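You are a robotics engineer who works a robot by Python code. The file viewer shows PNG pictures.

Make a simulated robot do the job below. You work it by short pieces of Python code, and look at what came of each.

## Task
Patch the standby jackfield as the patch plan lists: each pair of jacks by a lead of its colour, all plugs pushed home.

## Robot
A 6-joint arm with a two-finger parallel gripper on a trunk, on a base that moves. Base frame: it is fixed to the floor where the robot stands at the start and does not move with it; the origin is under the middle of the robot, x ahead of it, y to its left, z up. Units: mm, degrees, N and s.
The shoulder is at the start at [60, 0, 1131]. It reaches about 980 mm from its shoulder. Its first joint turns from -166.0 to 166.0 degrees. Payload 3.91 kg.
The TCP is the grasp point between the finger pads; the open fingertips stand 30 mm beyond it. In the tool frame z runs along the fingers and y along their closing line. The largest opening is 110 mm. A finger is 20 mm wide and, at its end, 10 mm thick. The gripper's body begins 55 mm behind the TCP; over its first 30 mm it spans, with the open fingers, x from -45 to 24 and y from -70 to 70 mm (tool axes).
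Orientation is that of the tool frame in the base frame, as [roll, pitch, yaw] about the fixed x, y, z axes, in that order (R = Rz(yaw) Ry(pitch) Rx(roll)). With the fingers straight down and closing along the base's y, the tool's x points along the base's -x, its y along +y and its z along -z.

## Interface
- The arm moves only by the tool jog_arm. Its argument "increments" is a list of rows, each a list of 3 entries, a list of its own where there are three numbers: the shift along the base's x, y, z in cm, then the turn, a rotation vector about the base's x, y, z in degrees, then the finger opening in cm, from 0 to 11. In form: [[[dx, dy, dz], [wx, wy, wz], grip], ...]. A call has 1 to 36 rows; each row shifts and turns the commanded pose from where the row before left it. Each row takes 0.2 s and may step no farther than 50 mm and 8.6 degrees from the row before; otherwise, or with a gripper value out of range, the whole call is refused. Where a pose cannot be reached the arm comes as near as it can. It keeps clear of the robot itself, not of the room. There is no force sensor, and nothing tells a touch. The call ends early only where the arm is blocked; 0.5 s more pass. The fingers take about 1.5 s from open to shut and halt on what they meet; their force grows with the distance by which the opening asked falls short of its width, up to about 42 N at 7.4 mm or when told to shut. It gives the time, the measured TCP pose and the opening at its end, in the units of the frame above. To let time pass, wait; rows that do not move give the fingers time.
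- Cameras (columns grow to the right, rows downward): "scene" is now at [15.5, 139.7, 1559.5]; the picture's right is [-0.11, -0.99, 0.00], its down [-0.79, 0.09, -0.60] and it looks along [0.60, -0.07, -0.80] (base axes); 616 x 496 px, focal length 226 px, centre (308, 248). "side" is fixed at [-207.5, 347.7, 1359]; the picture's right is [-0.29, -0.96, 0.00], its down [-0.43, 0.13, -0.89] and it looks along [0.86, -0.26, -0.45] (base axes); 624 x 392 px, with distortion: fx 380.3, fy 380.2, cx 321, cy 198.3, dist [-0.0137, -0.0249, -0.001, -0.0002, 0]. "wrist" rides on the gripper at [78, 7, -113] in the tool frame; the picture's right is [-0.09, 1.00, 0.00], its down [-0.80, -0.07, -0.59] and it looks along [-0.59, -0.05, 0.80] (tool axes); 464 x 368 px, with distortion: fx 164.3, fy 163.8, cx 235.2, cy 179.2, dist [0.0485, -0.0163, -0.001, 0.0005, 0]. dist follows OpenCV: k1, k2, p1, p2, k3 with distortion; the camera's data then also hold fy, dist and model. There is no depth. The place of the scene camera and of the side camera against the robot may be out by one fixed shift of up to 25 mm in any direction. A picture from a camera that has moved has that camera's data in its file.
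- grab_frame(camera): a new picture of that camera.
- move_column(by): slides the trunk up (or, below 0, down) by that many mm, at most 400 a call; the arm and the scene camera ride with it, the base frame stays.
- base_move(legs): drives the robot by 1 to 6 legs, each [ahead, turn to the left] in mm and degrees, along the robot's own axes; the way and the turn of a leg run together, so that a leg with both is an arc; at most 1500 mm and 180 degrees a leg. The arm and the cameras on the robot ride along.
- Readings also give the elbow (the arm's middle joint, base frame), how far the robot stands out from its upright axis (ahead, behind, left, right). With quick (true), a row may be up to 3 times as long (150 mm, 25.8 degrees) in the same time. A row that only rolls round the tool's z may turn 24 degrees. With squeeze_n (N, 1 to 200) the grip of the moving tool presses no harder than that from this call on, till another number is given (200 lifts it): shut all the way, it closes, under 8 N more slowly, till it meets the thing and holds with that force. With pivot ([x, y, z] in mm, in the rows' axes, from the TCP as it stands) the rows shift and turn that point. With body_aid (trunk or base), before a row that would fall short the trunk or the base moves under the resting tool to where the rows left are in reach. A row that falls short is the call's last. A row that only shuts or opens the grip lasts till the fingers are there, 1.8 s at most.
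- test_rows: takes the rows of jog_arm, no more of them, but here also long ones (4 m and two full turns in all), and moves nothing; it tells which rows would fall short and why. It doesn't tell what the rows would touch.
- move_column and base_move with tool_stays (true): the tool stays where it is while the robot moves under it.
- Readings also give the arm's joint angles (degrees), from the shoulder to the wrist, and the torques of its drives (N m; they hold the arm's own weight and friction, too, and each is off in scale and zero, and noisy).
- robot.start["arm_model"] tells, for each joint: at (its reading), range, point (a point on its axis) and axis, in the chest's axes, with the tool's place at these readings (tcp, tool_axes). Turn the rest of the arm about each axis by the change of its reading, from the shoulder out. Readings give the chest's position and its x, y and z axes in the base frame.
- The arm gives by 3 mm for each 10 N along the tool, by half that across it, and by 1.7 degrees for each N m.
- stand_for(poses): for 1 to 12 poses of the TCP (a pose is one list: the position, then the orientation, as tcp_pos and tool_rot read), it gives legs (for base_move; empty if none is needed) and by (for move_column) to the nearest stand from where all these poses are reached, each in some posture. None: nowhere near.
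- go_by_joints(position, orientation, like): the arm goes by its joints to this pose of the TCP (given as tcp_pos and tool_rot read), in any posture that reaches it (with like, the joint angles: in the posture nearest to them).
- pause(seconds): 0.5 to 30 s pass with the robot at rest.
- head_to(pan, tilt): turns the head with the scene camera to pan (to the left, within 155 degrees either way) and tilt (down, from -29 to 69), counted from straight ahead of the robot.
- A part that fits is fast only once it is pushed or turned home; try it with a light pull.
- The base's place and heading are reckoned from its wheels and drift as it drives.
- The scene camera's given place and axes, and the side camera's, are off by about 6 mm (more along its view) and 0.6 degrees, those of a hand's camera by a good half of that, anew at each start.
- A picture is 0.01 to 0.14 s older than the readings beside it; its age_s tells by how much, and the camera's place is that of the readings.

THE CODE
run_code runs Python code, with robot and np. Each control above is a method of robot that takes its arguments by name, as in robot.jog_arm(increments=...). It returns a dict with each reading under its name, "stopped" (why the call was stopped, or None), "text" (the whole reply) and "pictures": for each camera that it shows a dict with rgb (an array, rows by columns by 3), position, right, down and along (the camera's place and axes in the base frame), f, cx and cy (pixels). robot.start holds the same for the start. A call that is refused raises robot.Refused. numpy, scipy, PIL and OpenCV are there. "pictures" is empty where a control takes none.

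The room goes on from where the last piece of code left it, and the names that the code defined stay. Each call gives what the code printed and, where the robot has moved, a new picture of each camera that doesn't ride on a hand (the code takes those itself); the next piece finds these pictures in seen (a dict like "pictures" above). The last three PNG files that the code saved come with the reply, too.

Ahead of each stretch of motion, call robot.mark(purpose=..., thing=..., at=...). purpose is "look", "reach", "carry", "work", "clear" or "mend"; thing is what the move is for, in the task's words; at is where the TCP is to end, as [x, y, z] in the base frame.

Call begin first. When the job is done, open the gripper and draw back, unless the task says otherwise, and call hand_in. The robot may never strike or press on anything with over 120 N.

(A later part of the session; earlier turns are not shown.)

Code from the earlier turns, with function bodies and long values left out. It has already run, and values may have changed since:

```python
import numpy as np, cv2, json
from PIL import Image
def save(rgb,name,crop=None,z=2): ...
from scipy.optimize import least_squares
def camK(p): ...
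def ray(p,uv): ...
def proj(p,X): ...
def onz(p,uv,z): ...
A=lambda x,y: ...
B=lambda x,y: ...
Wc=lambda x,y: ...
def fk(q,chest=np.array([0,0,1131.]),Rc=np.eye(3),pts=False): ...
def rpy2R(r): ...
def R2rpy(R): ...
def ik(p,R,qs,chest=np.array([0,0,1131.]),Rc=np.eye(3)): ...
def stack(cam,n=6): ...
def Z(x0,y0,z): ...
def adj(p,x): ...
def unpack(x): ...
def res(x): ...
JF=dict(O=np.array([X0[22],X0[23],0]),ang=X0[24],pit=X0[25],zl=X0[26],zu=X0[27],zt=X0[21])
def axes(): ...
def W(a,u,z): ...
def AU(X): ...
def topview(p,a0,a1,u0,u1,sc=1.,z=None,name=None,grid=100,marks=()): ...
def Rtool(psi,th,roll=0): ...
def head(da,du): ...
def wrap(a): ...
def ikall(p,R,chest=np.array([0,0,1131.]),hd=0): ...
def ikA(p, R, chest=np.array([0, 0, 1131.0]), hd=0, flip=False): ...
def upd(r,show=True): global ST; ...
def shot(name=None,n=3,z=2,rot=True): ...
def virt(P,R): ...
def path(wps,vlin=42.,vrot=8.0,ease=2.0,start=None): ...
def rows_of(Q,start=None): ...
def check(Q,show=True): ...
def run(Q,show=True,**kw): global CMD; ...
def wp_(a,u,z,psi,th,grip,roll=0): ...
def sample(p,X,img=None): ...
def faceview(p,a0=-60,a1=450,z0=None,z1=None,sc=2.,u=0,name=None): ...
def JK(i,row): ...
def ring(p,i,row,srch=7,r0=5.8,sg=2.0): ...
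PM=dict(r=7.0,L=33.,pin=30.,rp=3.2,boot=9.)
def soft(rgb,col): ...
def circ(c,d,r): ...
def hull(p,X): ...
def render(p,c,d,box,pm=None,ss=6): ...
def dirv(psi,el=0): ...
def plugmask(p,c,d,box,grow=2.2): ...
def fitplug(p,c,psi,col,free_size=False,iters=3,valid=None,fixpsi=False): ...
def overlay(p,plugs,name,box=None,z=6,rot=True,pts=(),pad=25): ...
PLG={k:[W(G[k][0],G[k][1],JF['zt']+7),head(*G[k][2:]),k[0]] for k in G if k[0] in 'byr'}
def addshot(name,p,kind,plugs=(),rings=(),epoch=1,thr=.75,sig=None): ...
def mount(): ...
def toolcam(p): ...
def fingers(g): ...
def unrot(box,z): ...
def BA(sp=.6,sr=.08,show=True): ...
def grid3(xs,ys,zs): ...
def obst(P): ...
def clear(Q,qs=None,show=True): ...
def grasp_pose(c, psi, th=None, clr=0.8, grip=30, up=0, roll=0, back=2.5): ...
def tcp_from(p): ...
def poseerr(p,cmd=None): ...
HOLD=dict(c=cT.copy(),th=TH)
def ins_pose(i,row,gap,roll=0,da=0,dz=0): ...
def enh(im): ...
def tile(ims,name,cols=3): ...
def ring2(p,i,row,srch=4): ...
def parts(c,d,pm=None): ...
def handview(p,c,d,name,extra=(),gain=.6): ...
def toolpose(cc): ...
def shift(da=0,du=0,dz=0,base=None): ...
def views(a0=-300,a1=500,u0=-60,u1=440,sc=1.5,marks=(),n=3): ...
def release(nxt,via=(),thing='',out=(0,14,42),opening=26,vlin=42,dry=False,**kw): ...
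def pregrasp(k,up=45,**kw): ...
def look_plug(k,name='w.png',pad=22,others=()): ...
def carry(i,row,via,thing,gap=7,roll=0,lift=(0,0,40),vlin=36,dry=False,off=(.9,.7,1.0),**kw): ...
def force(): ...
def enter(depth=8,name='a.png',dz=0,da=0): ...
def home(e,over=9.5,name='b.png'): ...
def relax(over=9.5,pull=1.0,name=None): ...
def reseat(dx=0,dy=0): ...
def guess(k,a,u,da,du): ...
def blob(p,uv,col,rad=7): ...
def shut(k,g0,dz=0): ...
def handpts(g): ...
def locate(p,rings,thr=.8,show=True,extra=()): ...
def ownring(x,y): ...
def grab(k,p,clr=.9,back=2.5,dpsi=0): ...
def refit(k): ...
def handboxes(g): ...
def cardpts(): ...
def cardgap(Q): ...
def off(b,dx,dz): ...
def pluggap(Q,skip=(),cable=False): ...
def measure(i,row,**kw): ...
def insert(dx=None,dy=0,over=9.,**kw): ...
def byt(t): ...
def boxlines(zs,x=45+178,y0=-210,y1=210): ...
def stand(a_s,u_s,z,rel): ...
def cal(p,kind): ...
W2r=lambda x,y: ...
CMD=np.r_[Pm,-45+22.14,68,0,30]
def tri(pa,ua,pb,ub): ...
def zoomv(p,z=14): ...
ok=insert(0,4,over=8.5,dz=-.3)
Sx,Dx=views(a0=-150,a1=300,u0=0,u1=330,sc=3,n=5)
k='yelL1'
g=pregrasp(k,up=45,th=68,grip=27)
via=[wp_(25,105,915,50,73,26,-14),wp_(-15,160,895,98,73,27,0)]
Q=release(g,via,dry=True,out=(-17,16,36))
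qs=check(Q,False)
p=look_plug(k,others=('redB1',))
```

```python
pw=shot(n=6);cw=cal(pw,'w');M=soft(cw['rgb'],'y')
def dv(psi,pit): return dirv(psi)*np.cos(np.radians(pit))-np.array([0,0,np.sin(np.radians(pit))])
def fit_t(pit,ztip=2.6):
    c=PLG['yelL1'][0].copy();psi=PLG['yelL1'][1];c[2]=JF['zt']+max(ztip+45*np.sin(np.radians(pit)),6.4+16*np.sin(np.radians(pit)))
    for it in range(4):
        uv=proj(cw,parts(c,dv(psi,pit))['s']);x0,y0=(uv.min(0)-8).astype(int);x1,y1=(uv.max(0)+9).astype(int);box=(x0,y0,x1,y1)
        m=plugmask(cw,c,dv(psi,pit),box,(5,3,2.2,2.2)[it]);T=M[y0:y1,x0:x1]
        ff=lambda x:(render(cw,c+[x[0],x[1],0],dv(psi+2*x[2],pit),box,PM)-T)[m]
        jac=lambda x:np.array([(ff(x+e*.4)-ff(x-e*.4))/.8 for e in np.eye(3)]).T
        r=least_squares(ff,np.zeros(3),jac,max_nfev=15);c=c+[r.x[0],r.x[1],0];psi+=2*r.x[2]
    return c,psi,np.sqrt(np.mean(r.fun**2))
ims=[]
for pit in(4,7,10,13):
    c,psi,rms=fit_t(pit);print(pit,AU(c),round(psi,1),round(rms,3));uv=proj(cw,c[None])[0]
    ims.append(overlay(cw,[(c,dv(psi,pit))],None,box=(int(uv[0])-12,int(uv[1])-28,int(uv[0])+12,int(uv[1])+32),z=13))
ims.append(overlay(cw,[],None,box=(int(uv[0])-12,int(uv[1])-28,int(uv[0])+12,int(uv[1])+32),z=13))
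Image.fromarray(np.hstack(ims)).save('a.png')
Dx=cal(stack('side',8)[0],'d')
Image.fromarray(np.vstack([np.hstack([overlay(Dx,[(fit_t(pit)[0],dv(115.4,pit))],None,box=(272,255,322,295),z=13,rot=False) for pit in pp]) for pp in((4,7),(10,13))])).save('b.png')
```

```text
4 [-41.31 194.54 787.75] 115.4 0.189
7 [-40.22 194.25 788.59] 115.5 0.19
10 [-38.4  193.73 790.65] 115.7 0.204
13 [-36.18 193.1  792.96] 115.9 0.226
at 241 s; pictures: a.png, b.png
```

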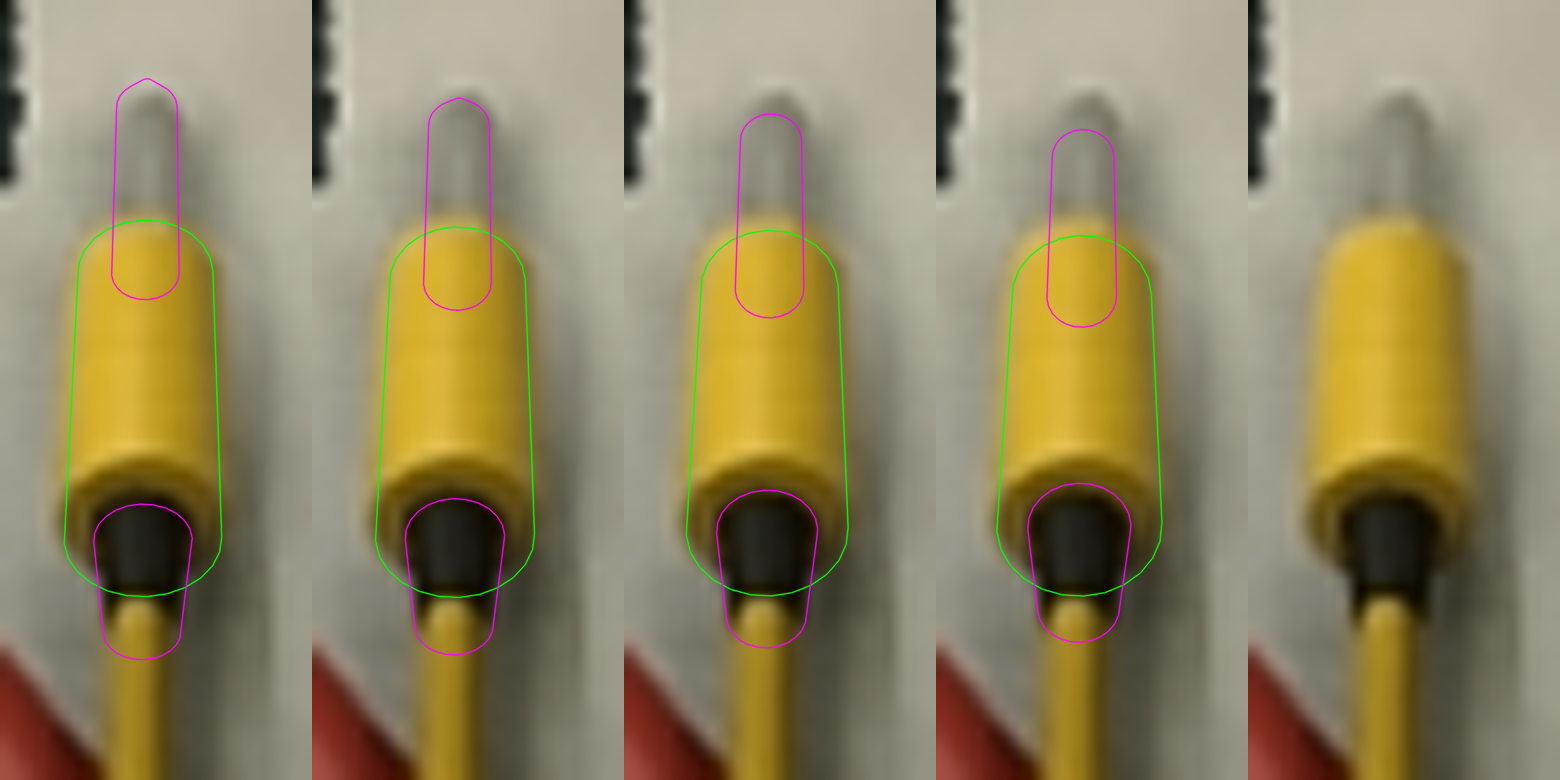

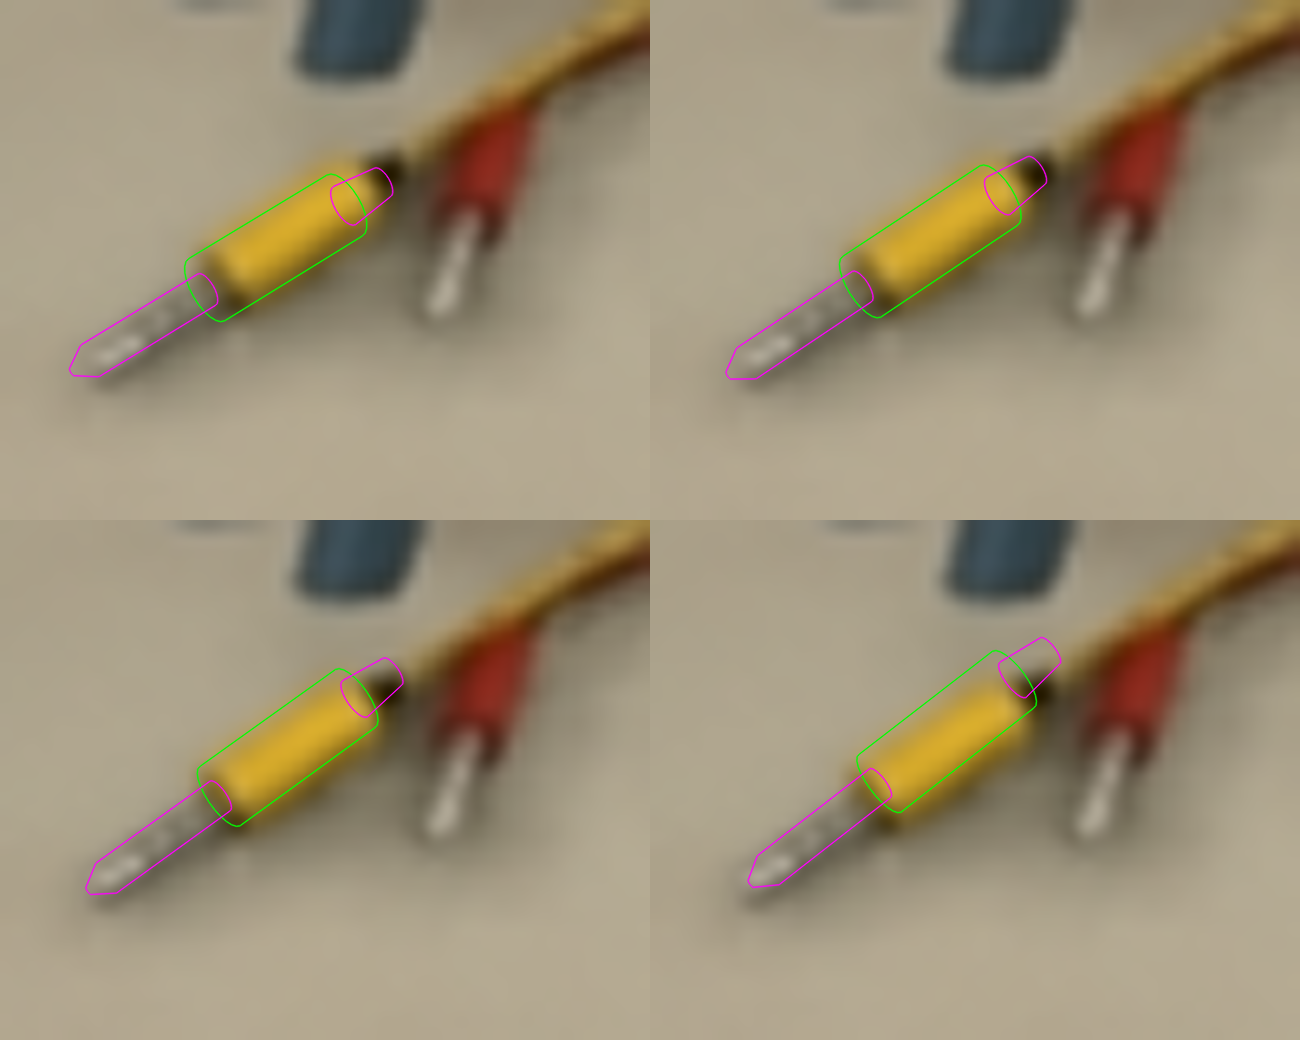

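```python
def grab_t(k,p,c,psi,pit,th=68,hold=(0.3,0,27.4)):
    e,_=poseerr(p);psi=CMD[3]+wrap(psi-CMD[3]);R=Rtool(psi,th+pit)
    g=np.r_[c-R@np.array(hold),psi,th+pit,0,CMD[6]];g[:3]-=np.r_[e[:2],.6*e[2]+.25]
    m=g.copy();m[2]+=16;Q=path([m,g],vlin=18,ease=1.2);s=g.copy();s[6]=0
    o=clear(Q);assert o is not None and o[0,3]>.3
    run(np.r_[Q,[s]]);p=shot(n=3);P,R=tcp_from(p);print('pose err',*poseerr(p))
    cc=R.T@(c-P);cc[1]=0;HOLD.clear();HOLD.update(c=(cc+np.array(hold))/2,th=th,k=k,p=p);print('hold',cc)
    t=np.radians(th);handview(p,HOLD['c'],np.array([-np.sin(t),0,np.cos(t)]),'a.png');return p
p=grab_t('yelL1',pw,W(-40.9,194.4,788.7),115.5,7)
for roll in(0,-10,-20):
    q=ins_pose(9,'U',-31-6,roll);q2=ins_pose(9,'U',9,roll);qo=q.copy();qo[6]=26;print(roll,pluggap([q,qo,q2]).round(1),pluggap([q,qo,q2],cable=True).round(1),cardgap([q,q2]));clear([q,q2]);print(AU(q2[:3]))
```

```text
rows 4 ok min [-42.  44.   0. 105.  34.  20. -96.] max [-40.  49.   0. 108.  45.  23. -83.] min|J6| 20.0 step 14.0
clear[box,card,wall,table] fingers [148.2 411.5 410.2   3. ] body [122. 384. 384.  82.] cam/wrist [133. 304. 391. 106.] arm [123. 295. 377. 173.]
t 243.3 tcp(a,u,z) [-33.57 196.48 815.5 ] err [1.24 0.51 0.66] [-0.05 -0.13  0.07] grip 12.4 q [-42.3, 48.4, 0.0, 105.2, 35.0, 20.3, -83.4]
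pose err [3.33 0.48 0.52] [-0.21 -0.03  0.04]
hold [-0.58  0.   27.73]
0 [15.5  9.6 20.3] [30.5 26.8 23.5] [36.85 24.41]
rows 2 ok min [ -4.  22.   0. 125. -47.   7.  38.] max [ -2.  26.   0. 132. -28.   9.  59.] min|J6| 7.0 step 21.0
clear[box,card,wall,table] fingers [ -1.1  61.3 260.9 130.9] body [ 19.  21. 260. 204.] cam/wrist [ 58.  36. 286. 219.] arm [111.  57. 298. 293.]
[342.32  65.45 942.68]
-10 [12.7  6.  17.4] [28.  24.1 19.6] [51.51 40.6 ]
rows 2 ok min [  -9.   23.    0.  123.  116.  -19. -115.] max [  -7.   27.    0.  131.  126.  -17. -103.] min|J6| 17.0 step 12.0
clear[box,card,wall,table] fingers [ -1.1  72.4 260.9 129.2] body [ 12.  36. 260. 193.] cam/wrist [ 56.  61. 286. 216.] arm [109.  83. 298. 289.]
[337.89  65.45 942.29]
-20 [10.2  3.2 13.3] [24.8 20.9 15.8] [70.24 54.09]
rows 2 ok min [ -14.   26.    0.  121.  113.  -29. -108.] max [-12.  29.   0. 129. 118. -28. -99.] min|J6| 28.0 step 8.0
clear[box,card,wall,table] fingers [ -1.1  84.7 260.9 127.8] body [  2.  49. 260. 181.] cam/wrist [ 51.  85. 286. 210.] arm [101. 109. 298. 280.]
[333.59  65.45 941.14]
at 243 s; pictures: scene, side, a.png
```

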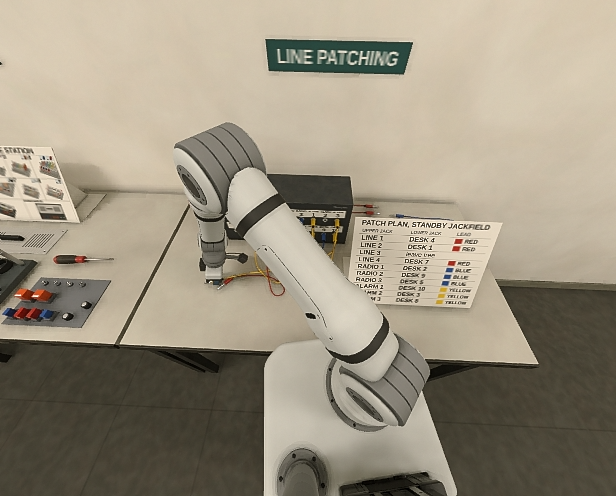

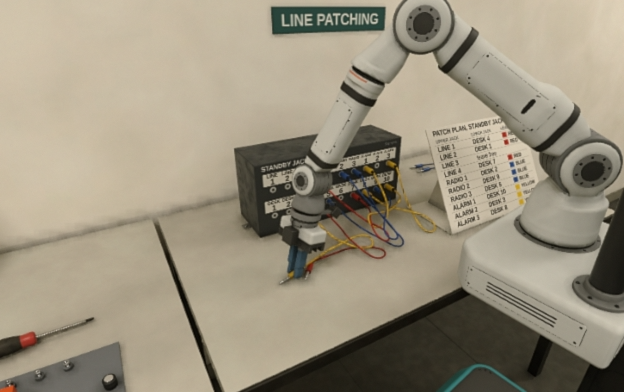

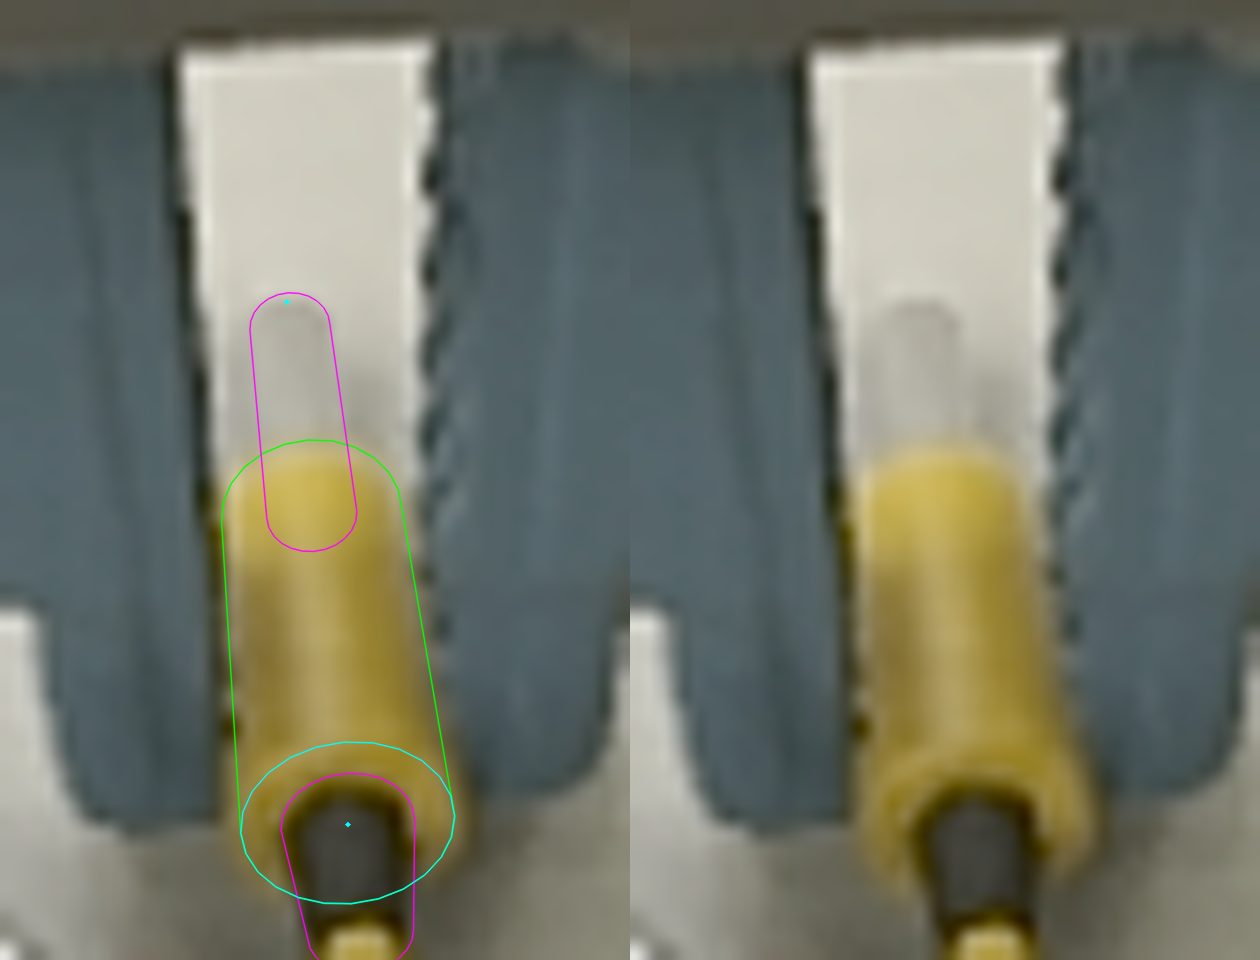

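```python
w1=[shift(-2,2,35),wp_(-40,215,930,105,78,0),wp_(-15,222,1050,80,76,0),wp_(35,212,1110,58,74,0)]
tgt=shift(0,1,.3,base=ins_pose(9,'U',9,-10));pre=shift(-3,20,12,base=tgt)
w2=[wp_(170,185,1105,32,72,0,-6),wp_(295,130,1020,17,69,0,-10),pre,tgt]
Q=path(w1+w2,vlin=34);clear(Q);print(cardgap(Q).min(),pluggap(Q).min(),pluggap(Q,cable=True).min());print(check(Q,False)[::2].round())
Q=path(w1,vlin=32);o=clear(Q)
assert o is not None
robot.mark(purpose='carry',thing='yellow lead, plug for ALARM 2',at=ins_pose(9,'U',-31,-10)[:3].round().tolist())
run(Q)
def sideview(name='a.png',box=(220,60,460,310),z=4.5):
    global Dx
    Dx=cal(stack('side',2)[0],'d');x0,y0,x1,y1=box;Image.fromarray(Dx['rgb'][y0:y1,x0:x1]).resize((int((x1-x0)*z),int((y1-y0)*z)),Image.BICUBIC).save(name)
def sceneview(name='b.png',box=(170,160,370,320),z=6):
    global Sx
    Sx=cal(stack('scene',2)[0],'s');x0,y0,x1,y1=box;Image.fromarray(Sx['rgb'][y0:y1,x0:x1]).resize((int((x1-x0)*z),int((y1-y0)*z)),Image.BICUBIC).save(name)
sideview();sceneview()
```

```text
rows 25 ok min [-47.   1.   0. 105. -64.  17. -83.] max [ -9.  48.   0. 136.  34.  41.  77.] min|J6| 17.0 step 14.0
clear[box,card,wall,table] fingers [ 45.9  69.7 307.9  11.2] body [ 47.  35. 307.  90.] cam/wrist [ 93.  61. 333. 114.] arm [129.  88. 345. 181.]
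39.35621400038801 17.968688626228907 19.93392270661357
[[-42.  48.   0. 105.  34.  21. -83.]
 [-44.  41.   0. 107.  25.  25. -69.]
 [-46.  33.   0. 107.  14.  30. -46.]
 [-46.  25.   0. 109.   9.  34. -28.]
 [-47.  17.   0. 110.   3.  38.  -8.]
 [-45.  11.   0. 112.  -3.  41.   9.]
 [-42.   6.   0. 119. -11.  40.  25.]
 [-37.   2.   0. 124. -18.  41.  36.]
 [-31.   1.   0. 129. -24.  39.  43.]
 [-24.   4.   0. 133. -32.  32.  50.]
 [-17.  10.   0. 135. -43.  25.  59.]
 [-11.  18.   0. 134. -61.  19.  75.]
 [ -9.  23.   0. 131. -64.  17.  77.]]
rows 13 ok min [-47.  10.   0. 105.  -4.  21. -83.] max [-42.  48.   0. 113.  34.  41.  11.] min|J6| 21.0 step 13.0
clear[box,card,wall,table] fingers [168.8 379.7 430.8  10.5] body [131. 349. 393.  89.] cam/wrist [142. 316. 403. 114.] arm [129. 296. 389. 180.]
t 246.4 tcp(a,u,z) [  33.62  210.86 1109.4 ] err [ 0.8  1.6 -0.6] [-0.31  0.08 -0.13] grip 12.4 q [-44.5, 10.3, 0.0, 112.9, -3.5, 41.3, 10.9]
at 246 s; pictures: scene, side, a.png, b.png
```

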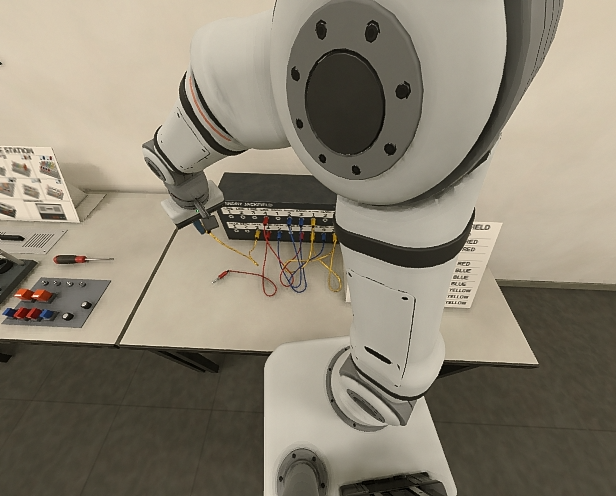

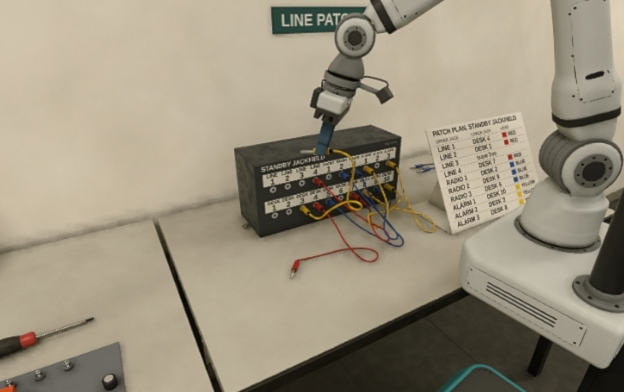

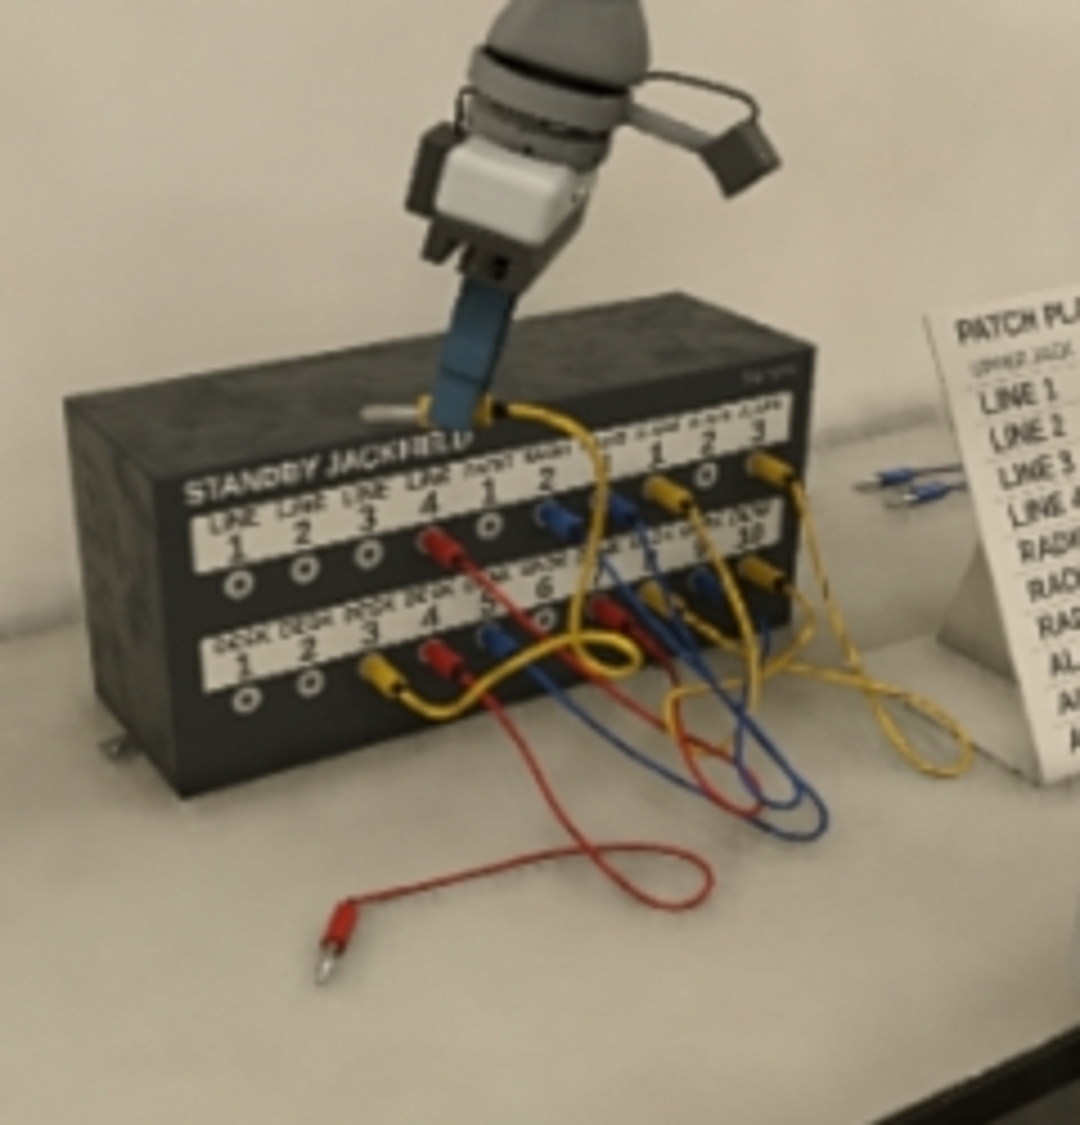

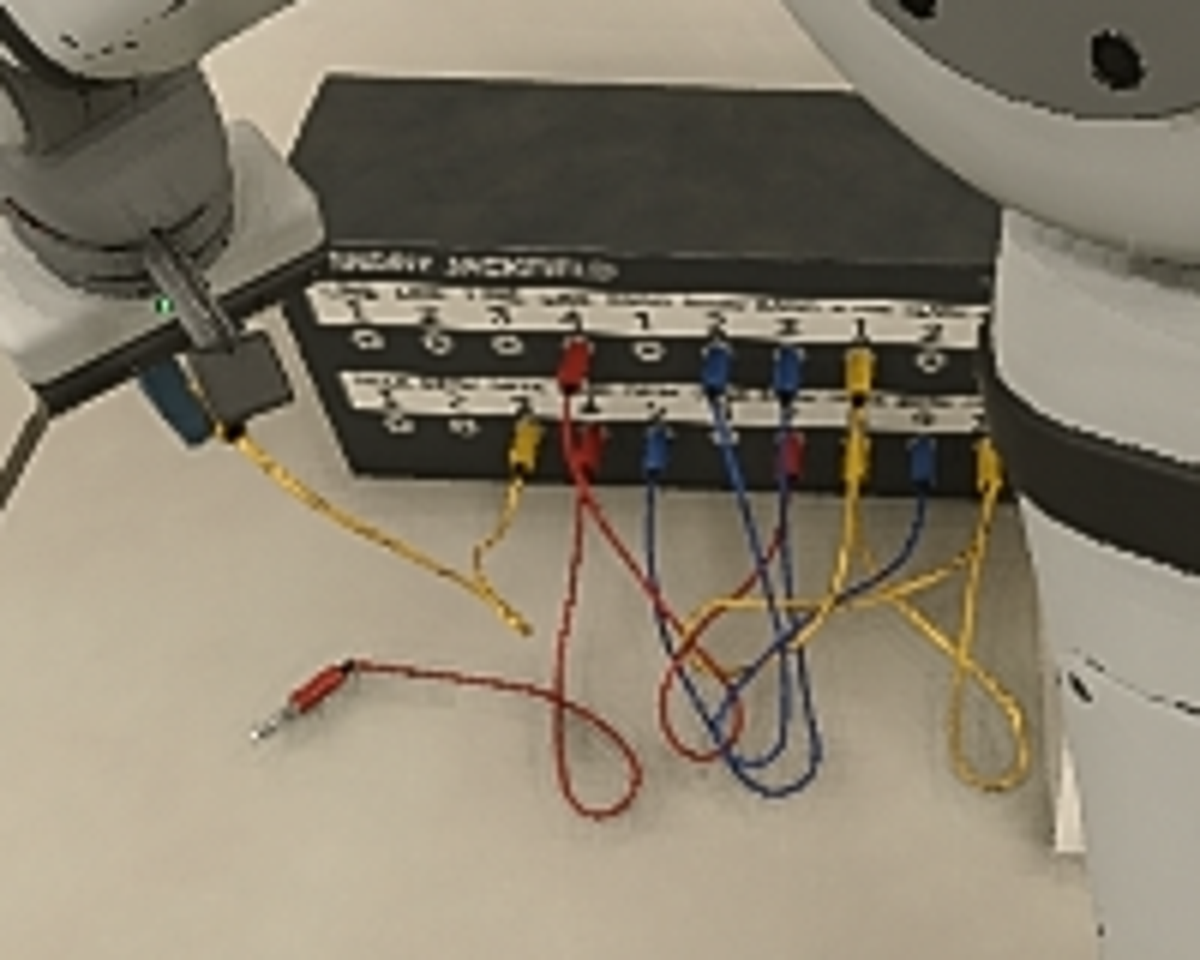

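```python
w2=[wp_(165,190,1095,32,72,0,-6),wp_(290,135,1015,17,69,0,-10),pre,tgt]
Q=path(w2,vlin=34);o=clear(Q);print(cardgap(Q).min(),pluggap(Q).min(),pluggap(Q,cable=True).min())
assert o is not None
robot.mark(purpose='carry',thing='yellow lead, plug for ALARM 2',at=ins_pose(9,'U',-31,-10)[:3].round().tolist())
r=run(Q);HOLD.update(i=9,row='U',thing='yellow lead, plug for ALARM 2')
e,ax,p=measure(9,'U',name='a.png');save(p['rgb'][::-1,::-1],'w.png');sideview('b.png')
```

```text
rows 14 ok min [-44.   2.   0. 114. -64.  17.  14.] max [ -9.  23.   0. 136.  -5.  41.  77.] min|J6| 17.0 step 8.0
clear[box,card,wall,table] fingers [ 45.9  69.9 307.9 129.5] body [ 47.  35. 307. 194.] cam/wrist [ 93.  61. 333. 217.] arm [139.  88. 345. 290.]
39.28754732321695 17.968688626228907 19.93392270661357
t 249.7 tcp(a,u,z) [337.87  64.44 942.1 ] err [ 1.96  0.48 -0.49] [-0.28  0.17  0.12] grip 12.4 q [-9.2, 23.0, 0.0, 130.7, -63.5, 17.6, 76.0]
tip-jack [-0.6   9.26 -0.42] axis [-0.26 -0.33] rings ['U5', 'L6'] hand-cmd(a,u,z) [-0.38 -0.86 -0.4 ] tq [-0.77, -11.87, -0.4, -2.49, -0.16, 0.05, -0.05]
at 251 s; pictures: scene, side, a.png, w.png, b.png
```

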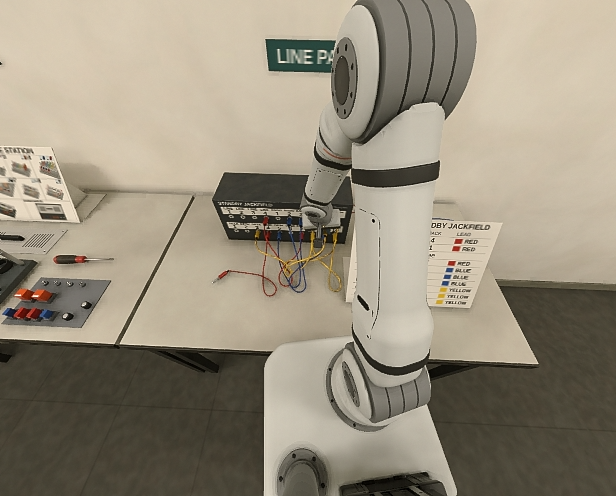

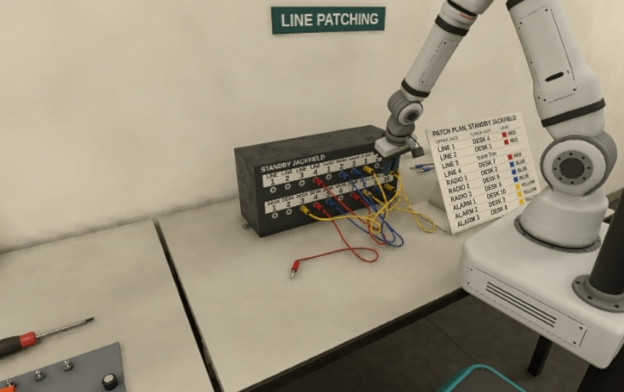

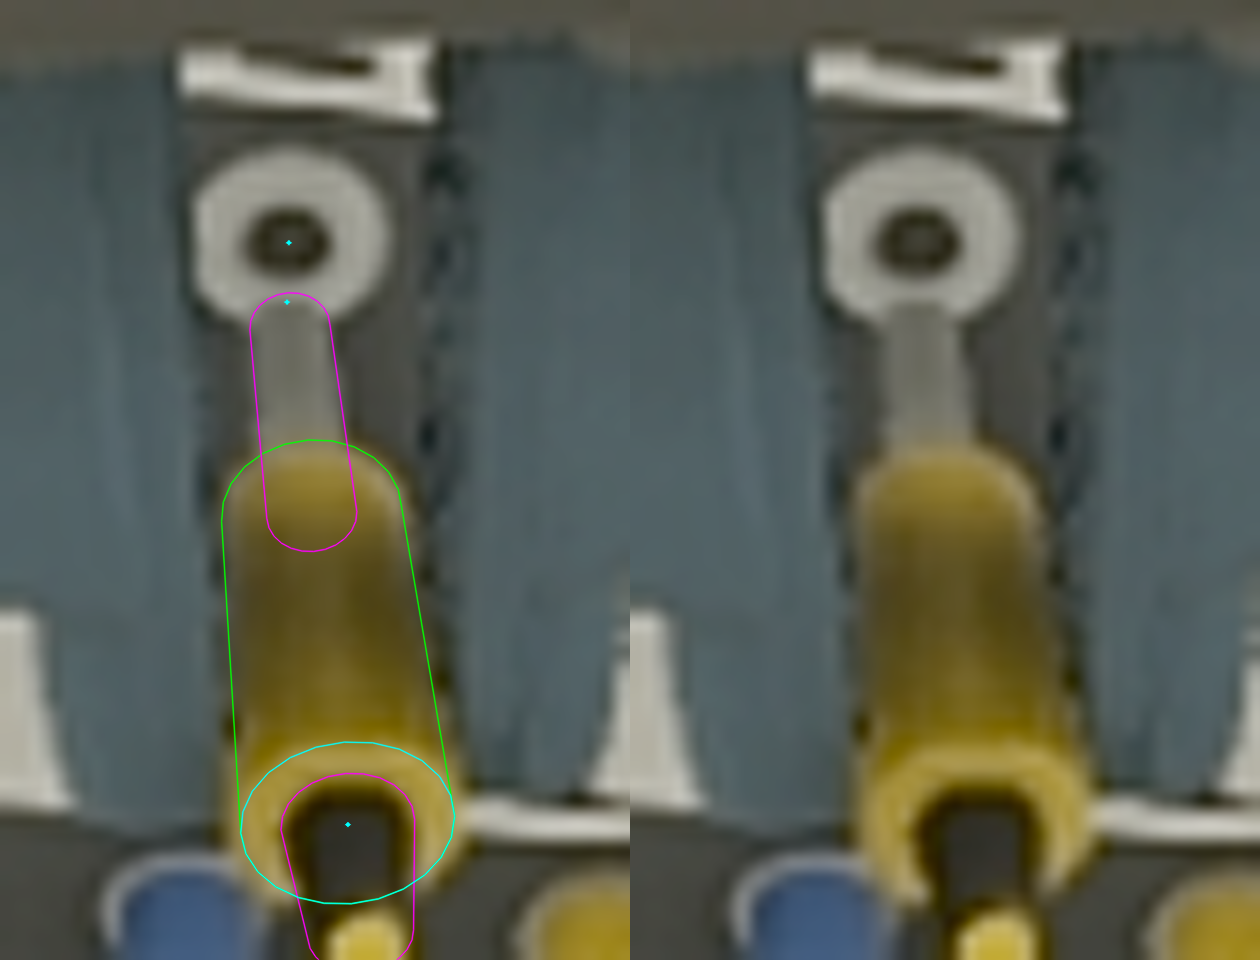

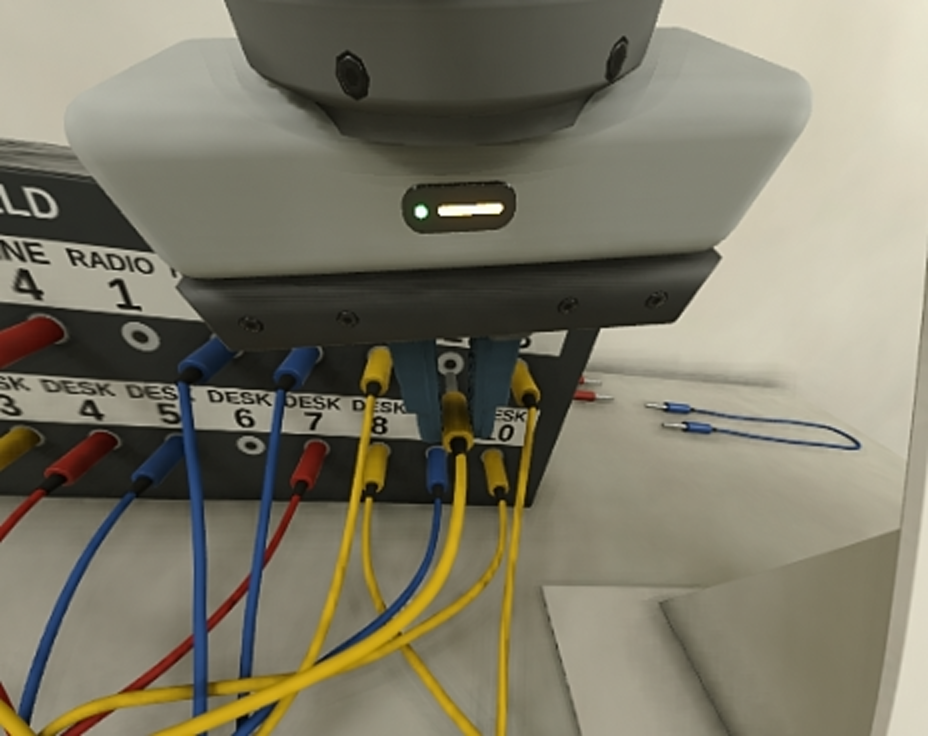

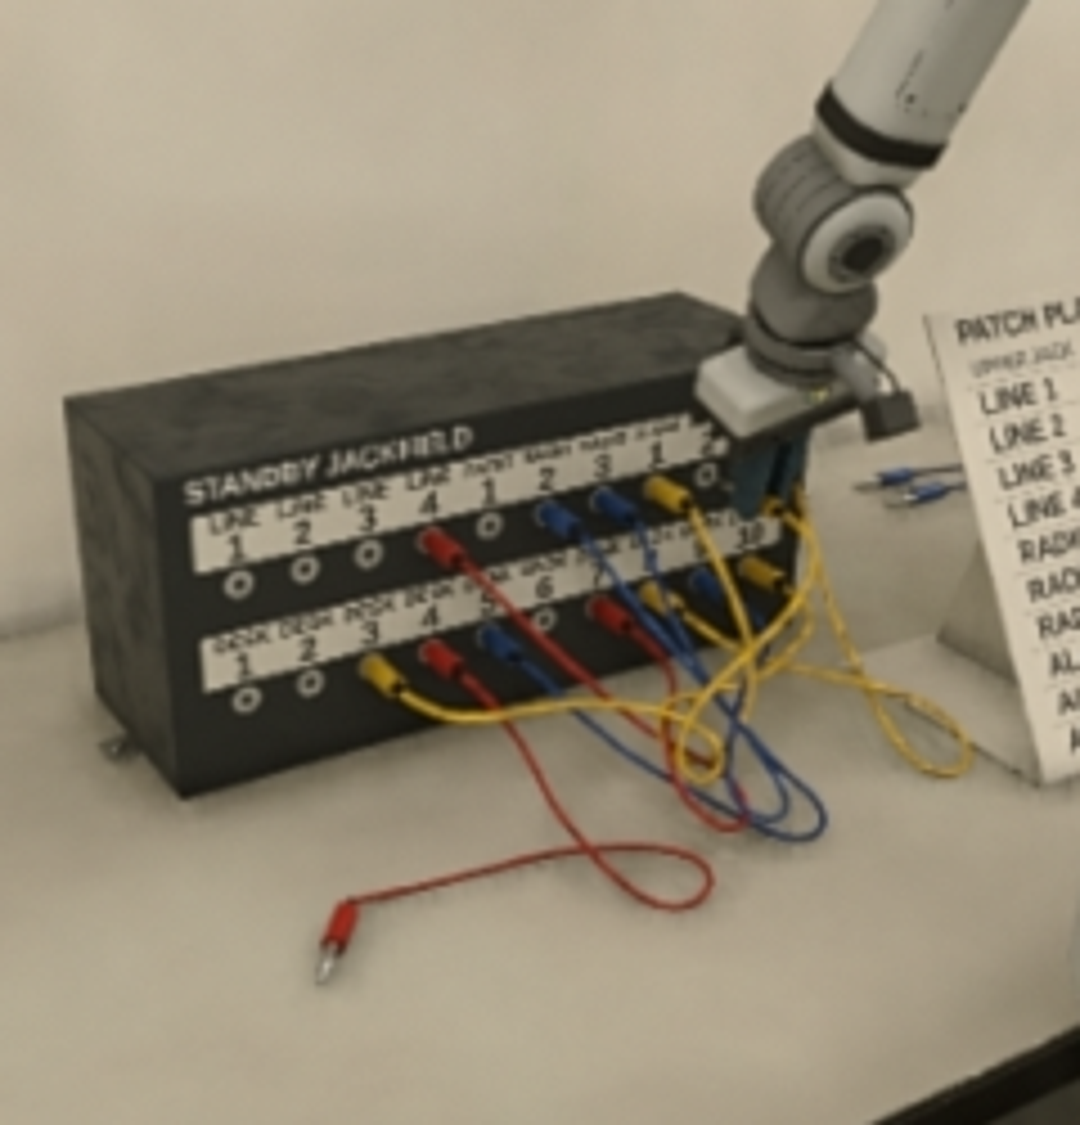

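```python
ownring(289,241)
ok=insert(0,2,over=8.5)
if ok: e,ax,p=measure(9,'U',name='a.png',show=False)
for k in('blueB1','blueB2'):
    g=pregrasp(k,up=0,th=68);print(k,AU(g[:3]),g[3]);clear([g]);print(cardgap([g]))
for roll in(0,-10,-20):
    q=ins_pose(2,'L',-31-6,roll);qo=q.copy();qo[6]=26;print(roll,pluggap([q,qo]).round(1),pluggap([q,qo],cable=True).round(1));clear([q])
```

```text
correct 0.571105283377733 0.8166599451535603 gap 8.634516882727727
tip-jack [-0.22 -8.08  0.  ] axis [-0.18 -0.33] rings ['U5', 'L6'] hand-cmd(a,u,z) [-0.73 -0.94 -0.43] tq [-0.27, -11.9, -0.38, -3.21, -0.09, -0.03, -0.06]
tip-jack [  0.21 -30.95   0.59] axis [ 0.01 -0.99] rings ['U5', 'L6'] hand-cmd(a,u,z) [-0.39  6.8   0.83] tq [2.48, -14.47, -0.42, -9.94, -1.15, -1.09, -0.09]
lag 8.0
tip-jack [  0.21 -30.96   0.56] axis [-0.06 -0.3 ] rings ['U5', 'L6'] hand-cmd(a,u,z) [-0.24 -2.93  0.13] tq [-1.07, -13.19, -0.29, -2.47, 0.09, 0.11, -0.08]
moved on pull [ 0.   -0.   -0.03]
blueB1 [ 699.02 -128.41  812.6 ] 101.1113192186731
rows 1 ok min [  38.   73.    0.   49. -159.  -69.   54.] max [  38.   73.    0.   49. -159.  -69.   54.] min|J6| 69.0 step 0
clear[box,card,wall,table] fingers [237.7 249.8  94.6   0.8] body [237. 209.  76.  74.] cam/wrist [264. 183.  89.  89.] arm [217.  37.  76. 163.]
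[209.49]
blueB2 [ 700.61 -169.95  812.6 ] 101.80969603205759
rows 1 ok min [  36.   86.    0.   22. -160.  -82.   60.] max [  36.   86.    0.   22. -160.  -82.   60.] min|J6| 82.0 step 0
clear[box,card,wall,table] fingers [239.6 286.3  53.    0.8] body [239. 245.  34.  74.] cam/wrist [265. 225.  47.  89.] arm [175. -30.  34. 163.]
[248.08]
0 [15.5  9.7] [26.3 26.3]
rows 1 ok min [-34.  47.   0.  97. -39.  24.  77.] max [-34.  47.   0.  97. -39.  24.  77.] min|J6| 24.0 step 0
clear[box,card,wall,table] fingers [ -0.4 369.4 261.6  53.6] body [ -1. 326. 261. 127.] cam/wrist [ 25. 332. 287. 142.] arm [ 56. 278. 299. 215.]
-10 [19.3 12.3] [33.  29.7]
rows 1 ok min [-36.  50.   0.  91. -40.  36.  76.] max [-36.  50.   0.  91. -40.  36.  76.] min|J6| 36.0 step 0
clear[box,card,wall,table] fingers [ -0.4 381.3 261.6  51.9] body [ -1. 345. 261. 116.] cam/wrist [ 25. 362. 287. 139.] arm [ 54. 278. 299. 212.]
-20 [18.9 12.5] [36.2 33.7]
rows 1 ok min [-39.  54.   0.  85. -41.  48.  74.] max [-39.  54.   0.  85. -41.  48.  74.] min|J6| 48.0 step 0
clear[box,card,wall,table] fingers [ -0.4 391.7 261.6  50.5] body [ -1. 358. 261. 103.] cam/wrist [ 25. 387. 287. 133.] arm [ 50. 277. 299. 202.]
at 257 s; pictures: scene, side, w.png, a.png
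```

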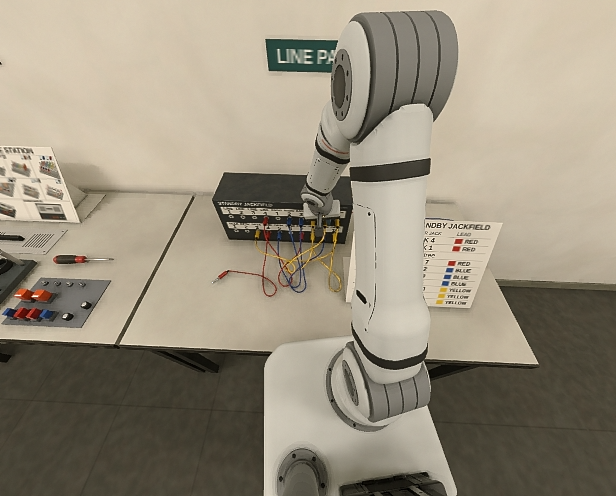

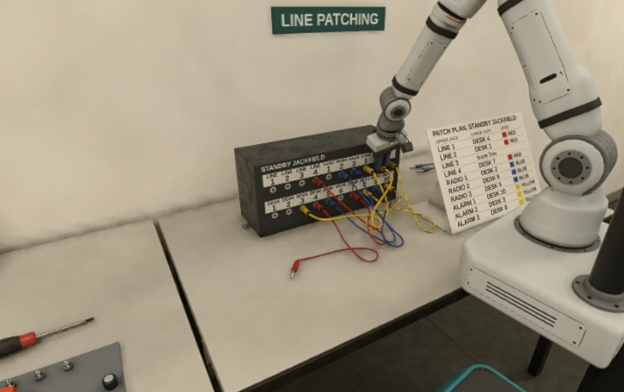

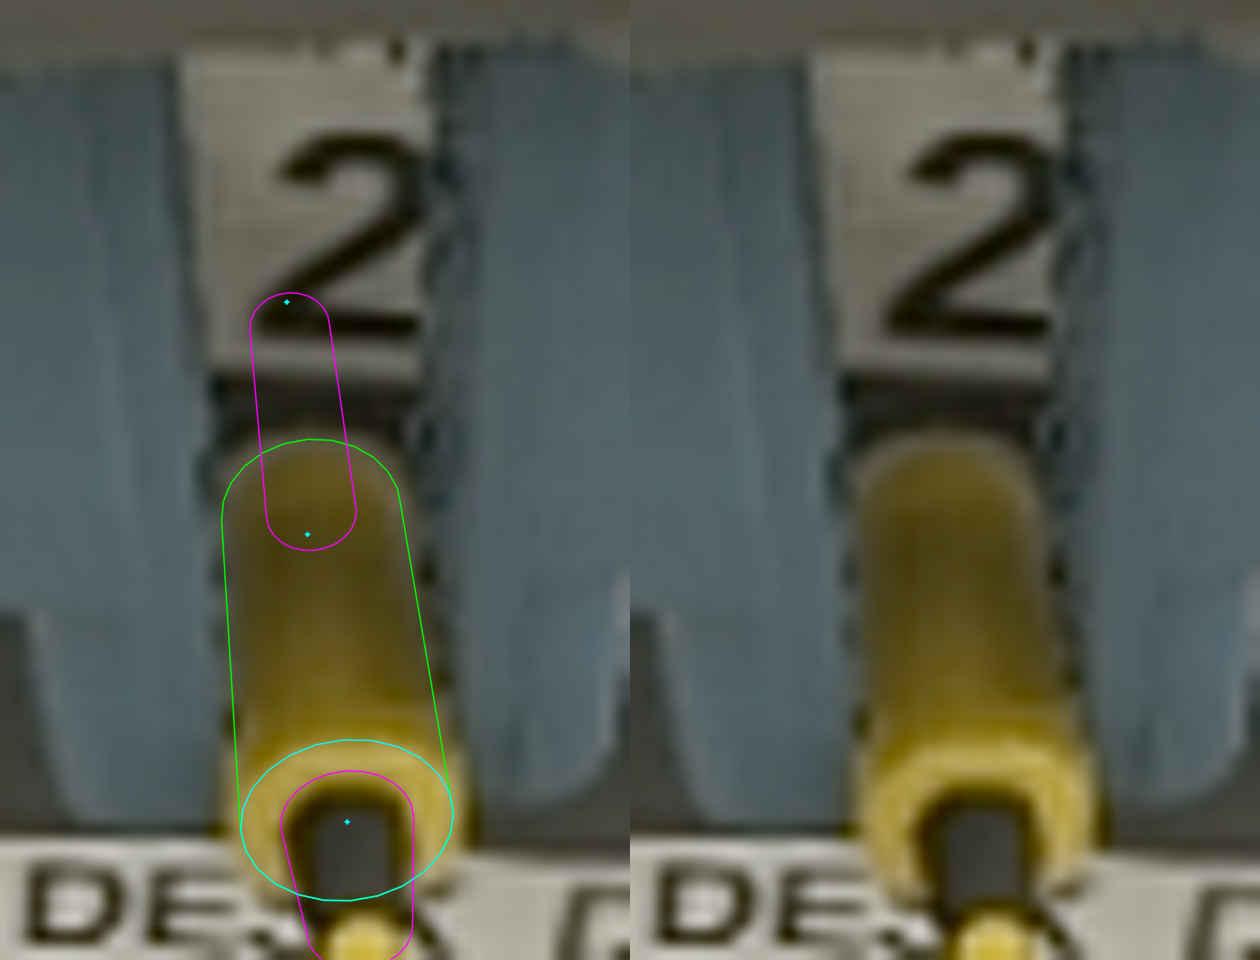

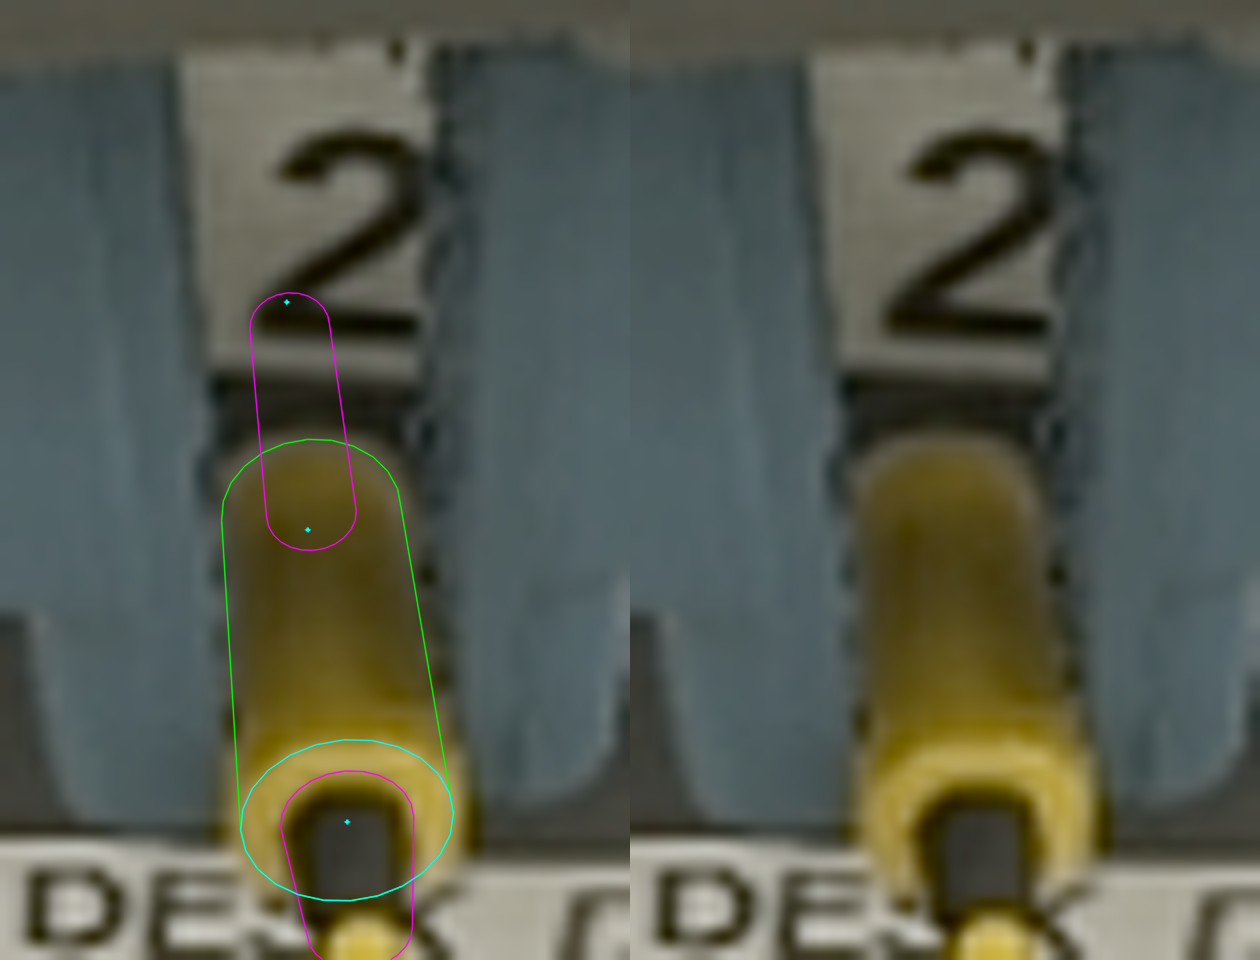

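```python
k='blueB1';g=pregrasp(k,up=45,th=68,grip=30)
via=[wp_(350,20,1055,20,72,26,-6),wp_(450,-50,1075,48,75,28,0),wp_(610,-110,1020,84,72,30,0),wp_(690,-127,920,99,69,30,0)]
Q=release(g,via,dry=True,out=(-6,12,44));print(cardgap(Q).min(),pluggap(Q).min(),pluggap(Q,cable=True).min())
qs=check(Q,False);print(qs[::2].round())
print([clear([q],qs=[j],show=False)[:,:2].min(0).round().tolist() for q,j in zip(Q,qs)])
print(robot.test_rows(increments=rows_of(Q[:36]))['text'])
```

```text
rows 18 ok min [  -9.   14.    0.   51.  -54.   19. -125.] max [ 38.  69.   0. 125.  21.  73.  65.] min|J6| 19.0 step 24.0
clear[box,card,wall,table] fingers [12.6 66.2 94.6 45.8] body [ 25.  43.  76. 119.] cam/wrist [ 73.  67.  89. 134.] arm [125.  68.  76. 208.]
47.643465573473726 6.683398781839925 18.780946919602748
[[  -8.   25.    0.  125.  -54.   19.   65.]
 [  -7.   16.    0.  123.  -30.   26.   38.]
 [   3.   16.    0.  113.   -1.   34.   -8.]
 [  13.   21.    0.  103.   12.   43.  -41.]
 [  20.   28.    0.   94.   17.   51.  -67.]
 [  27.   37.    0.   83.   19.   59.  -90.]
 [  33.   48.    0.   69.   20.   67. -108.]
 [  37.   59.    0.   57.   20.   72. -120.]
 [  38.   68.    0.   51.   20.   72. -125.]]
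[[13.0, 43.0], [20.0, 43.0], [16.0, 50.0], [37.0, 80.0], [42.0, 91.0], [48.0, 96.0], [52.0, 106.0], [52.0, 116.0], [57.0, 123.0], [73.0, 129.0], [101.0, 135.0], [134.0, 141.0], [169.0, 149.0], [198.0, 156.0], [218.0, 131.0], [231.0, 99.0], [236.0, 75.0], [236.0, 68.0]]
every row is in reach
at 257 s; pictures: scene, side
```

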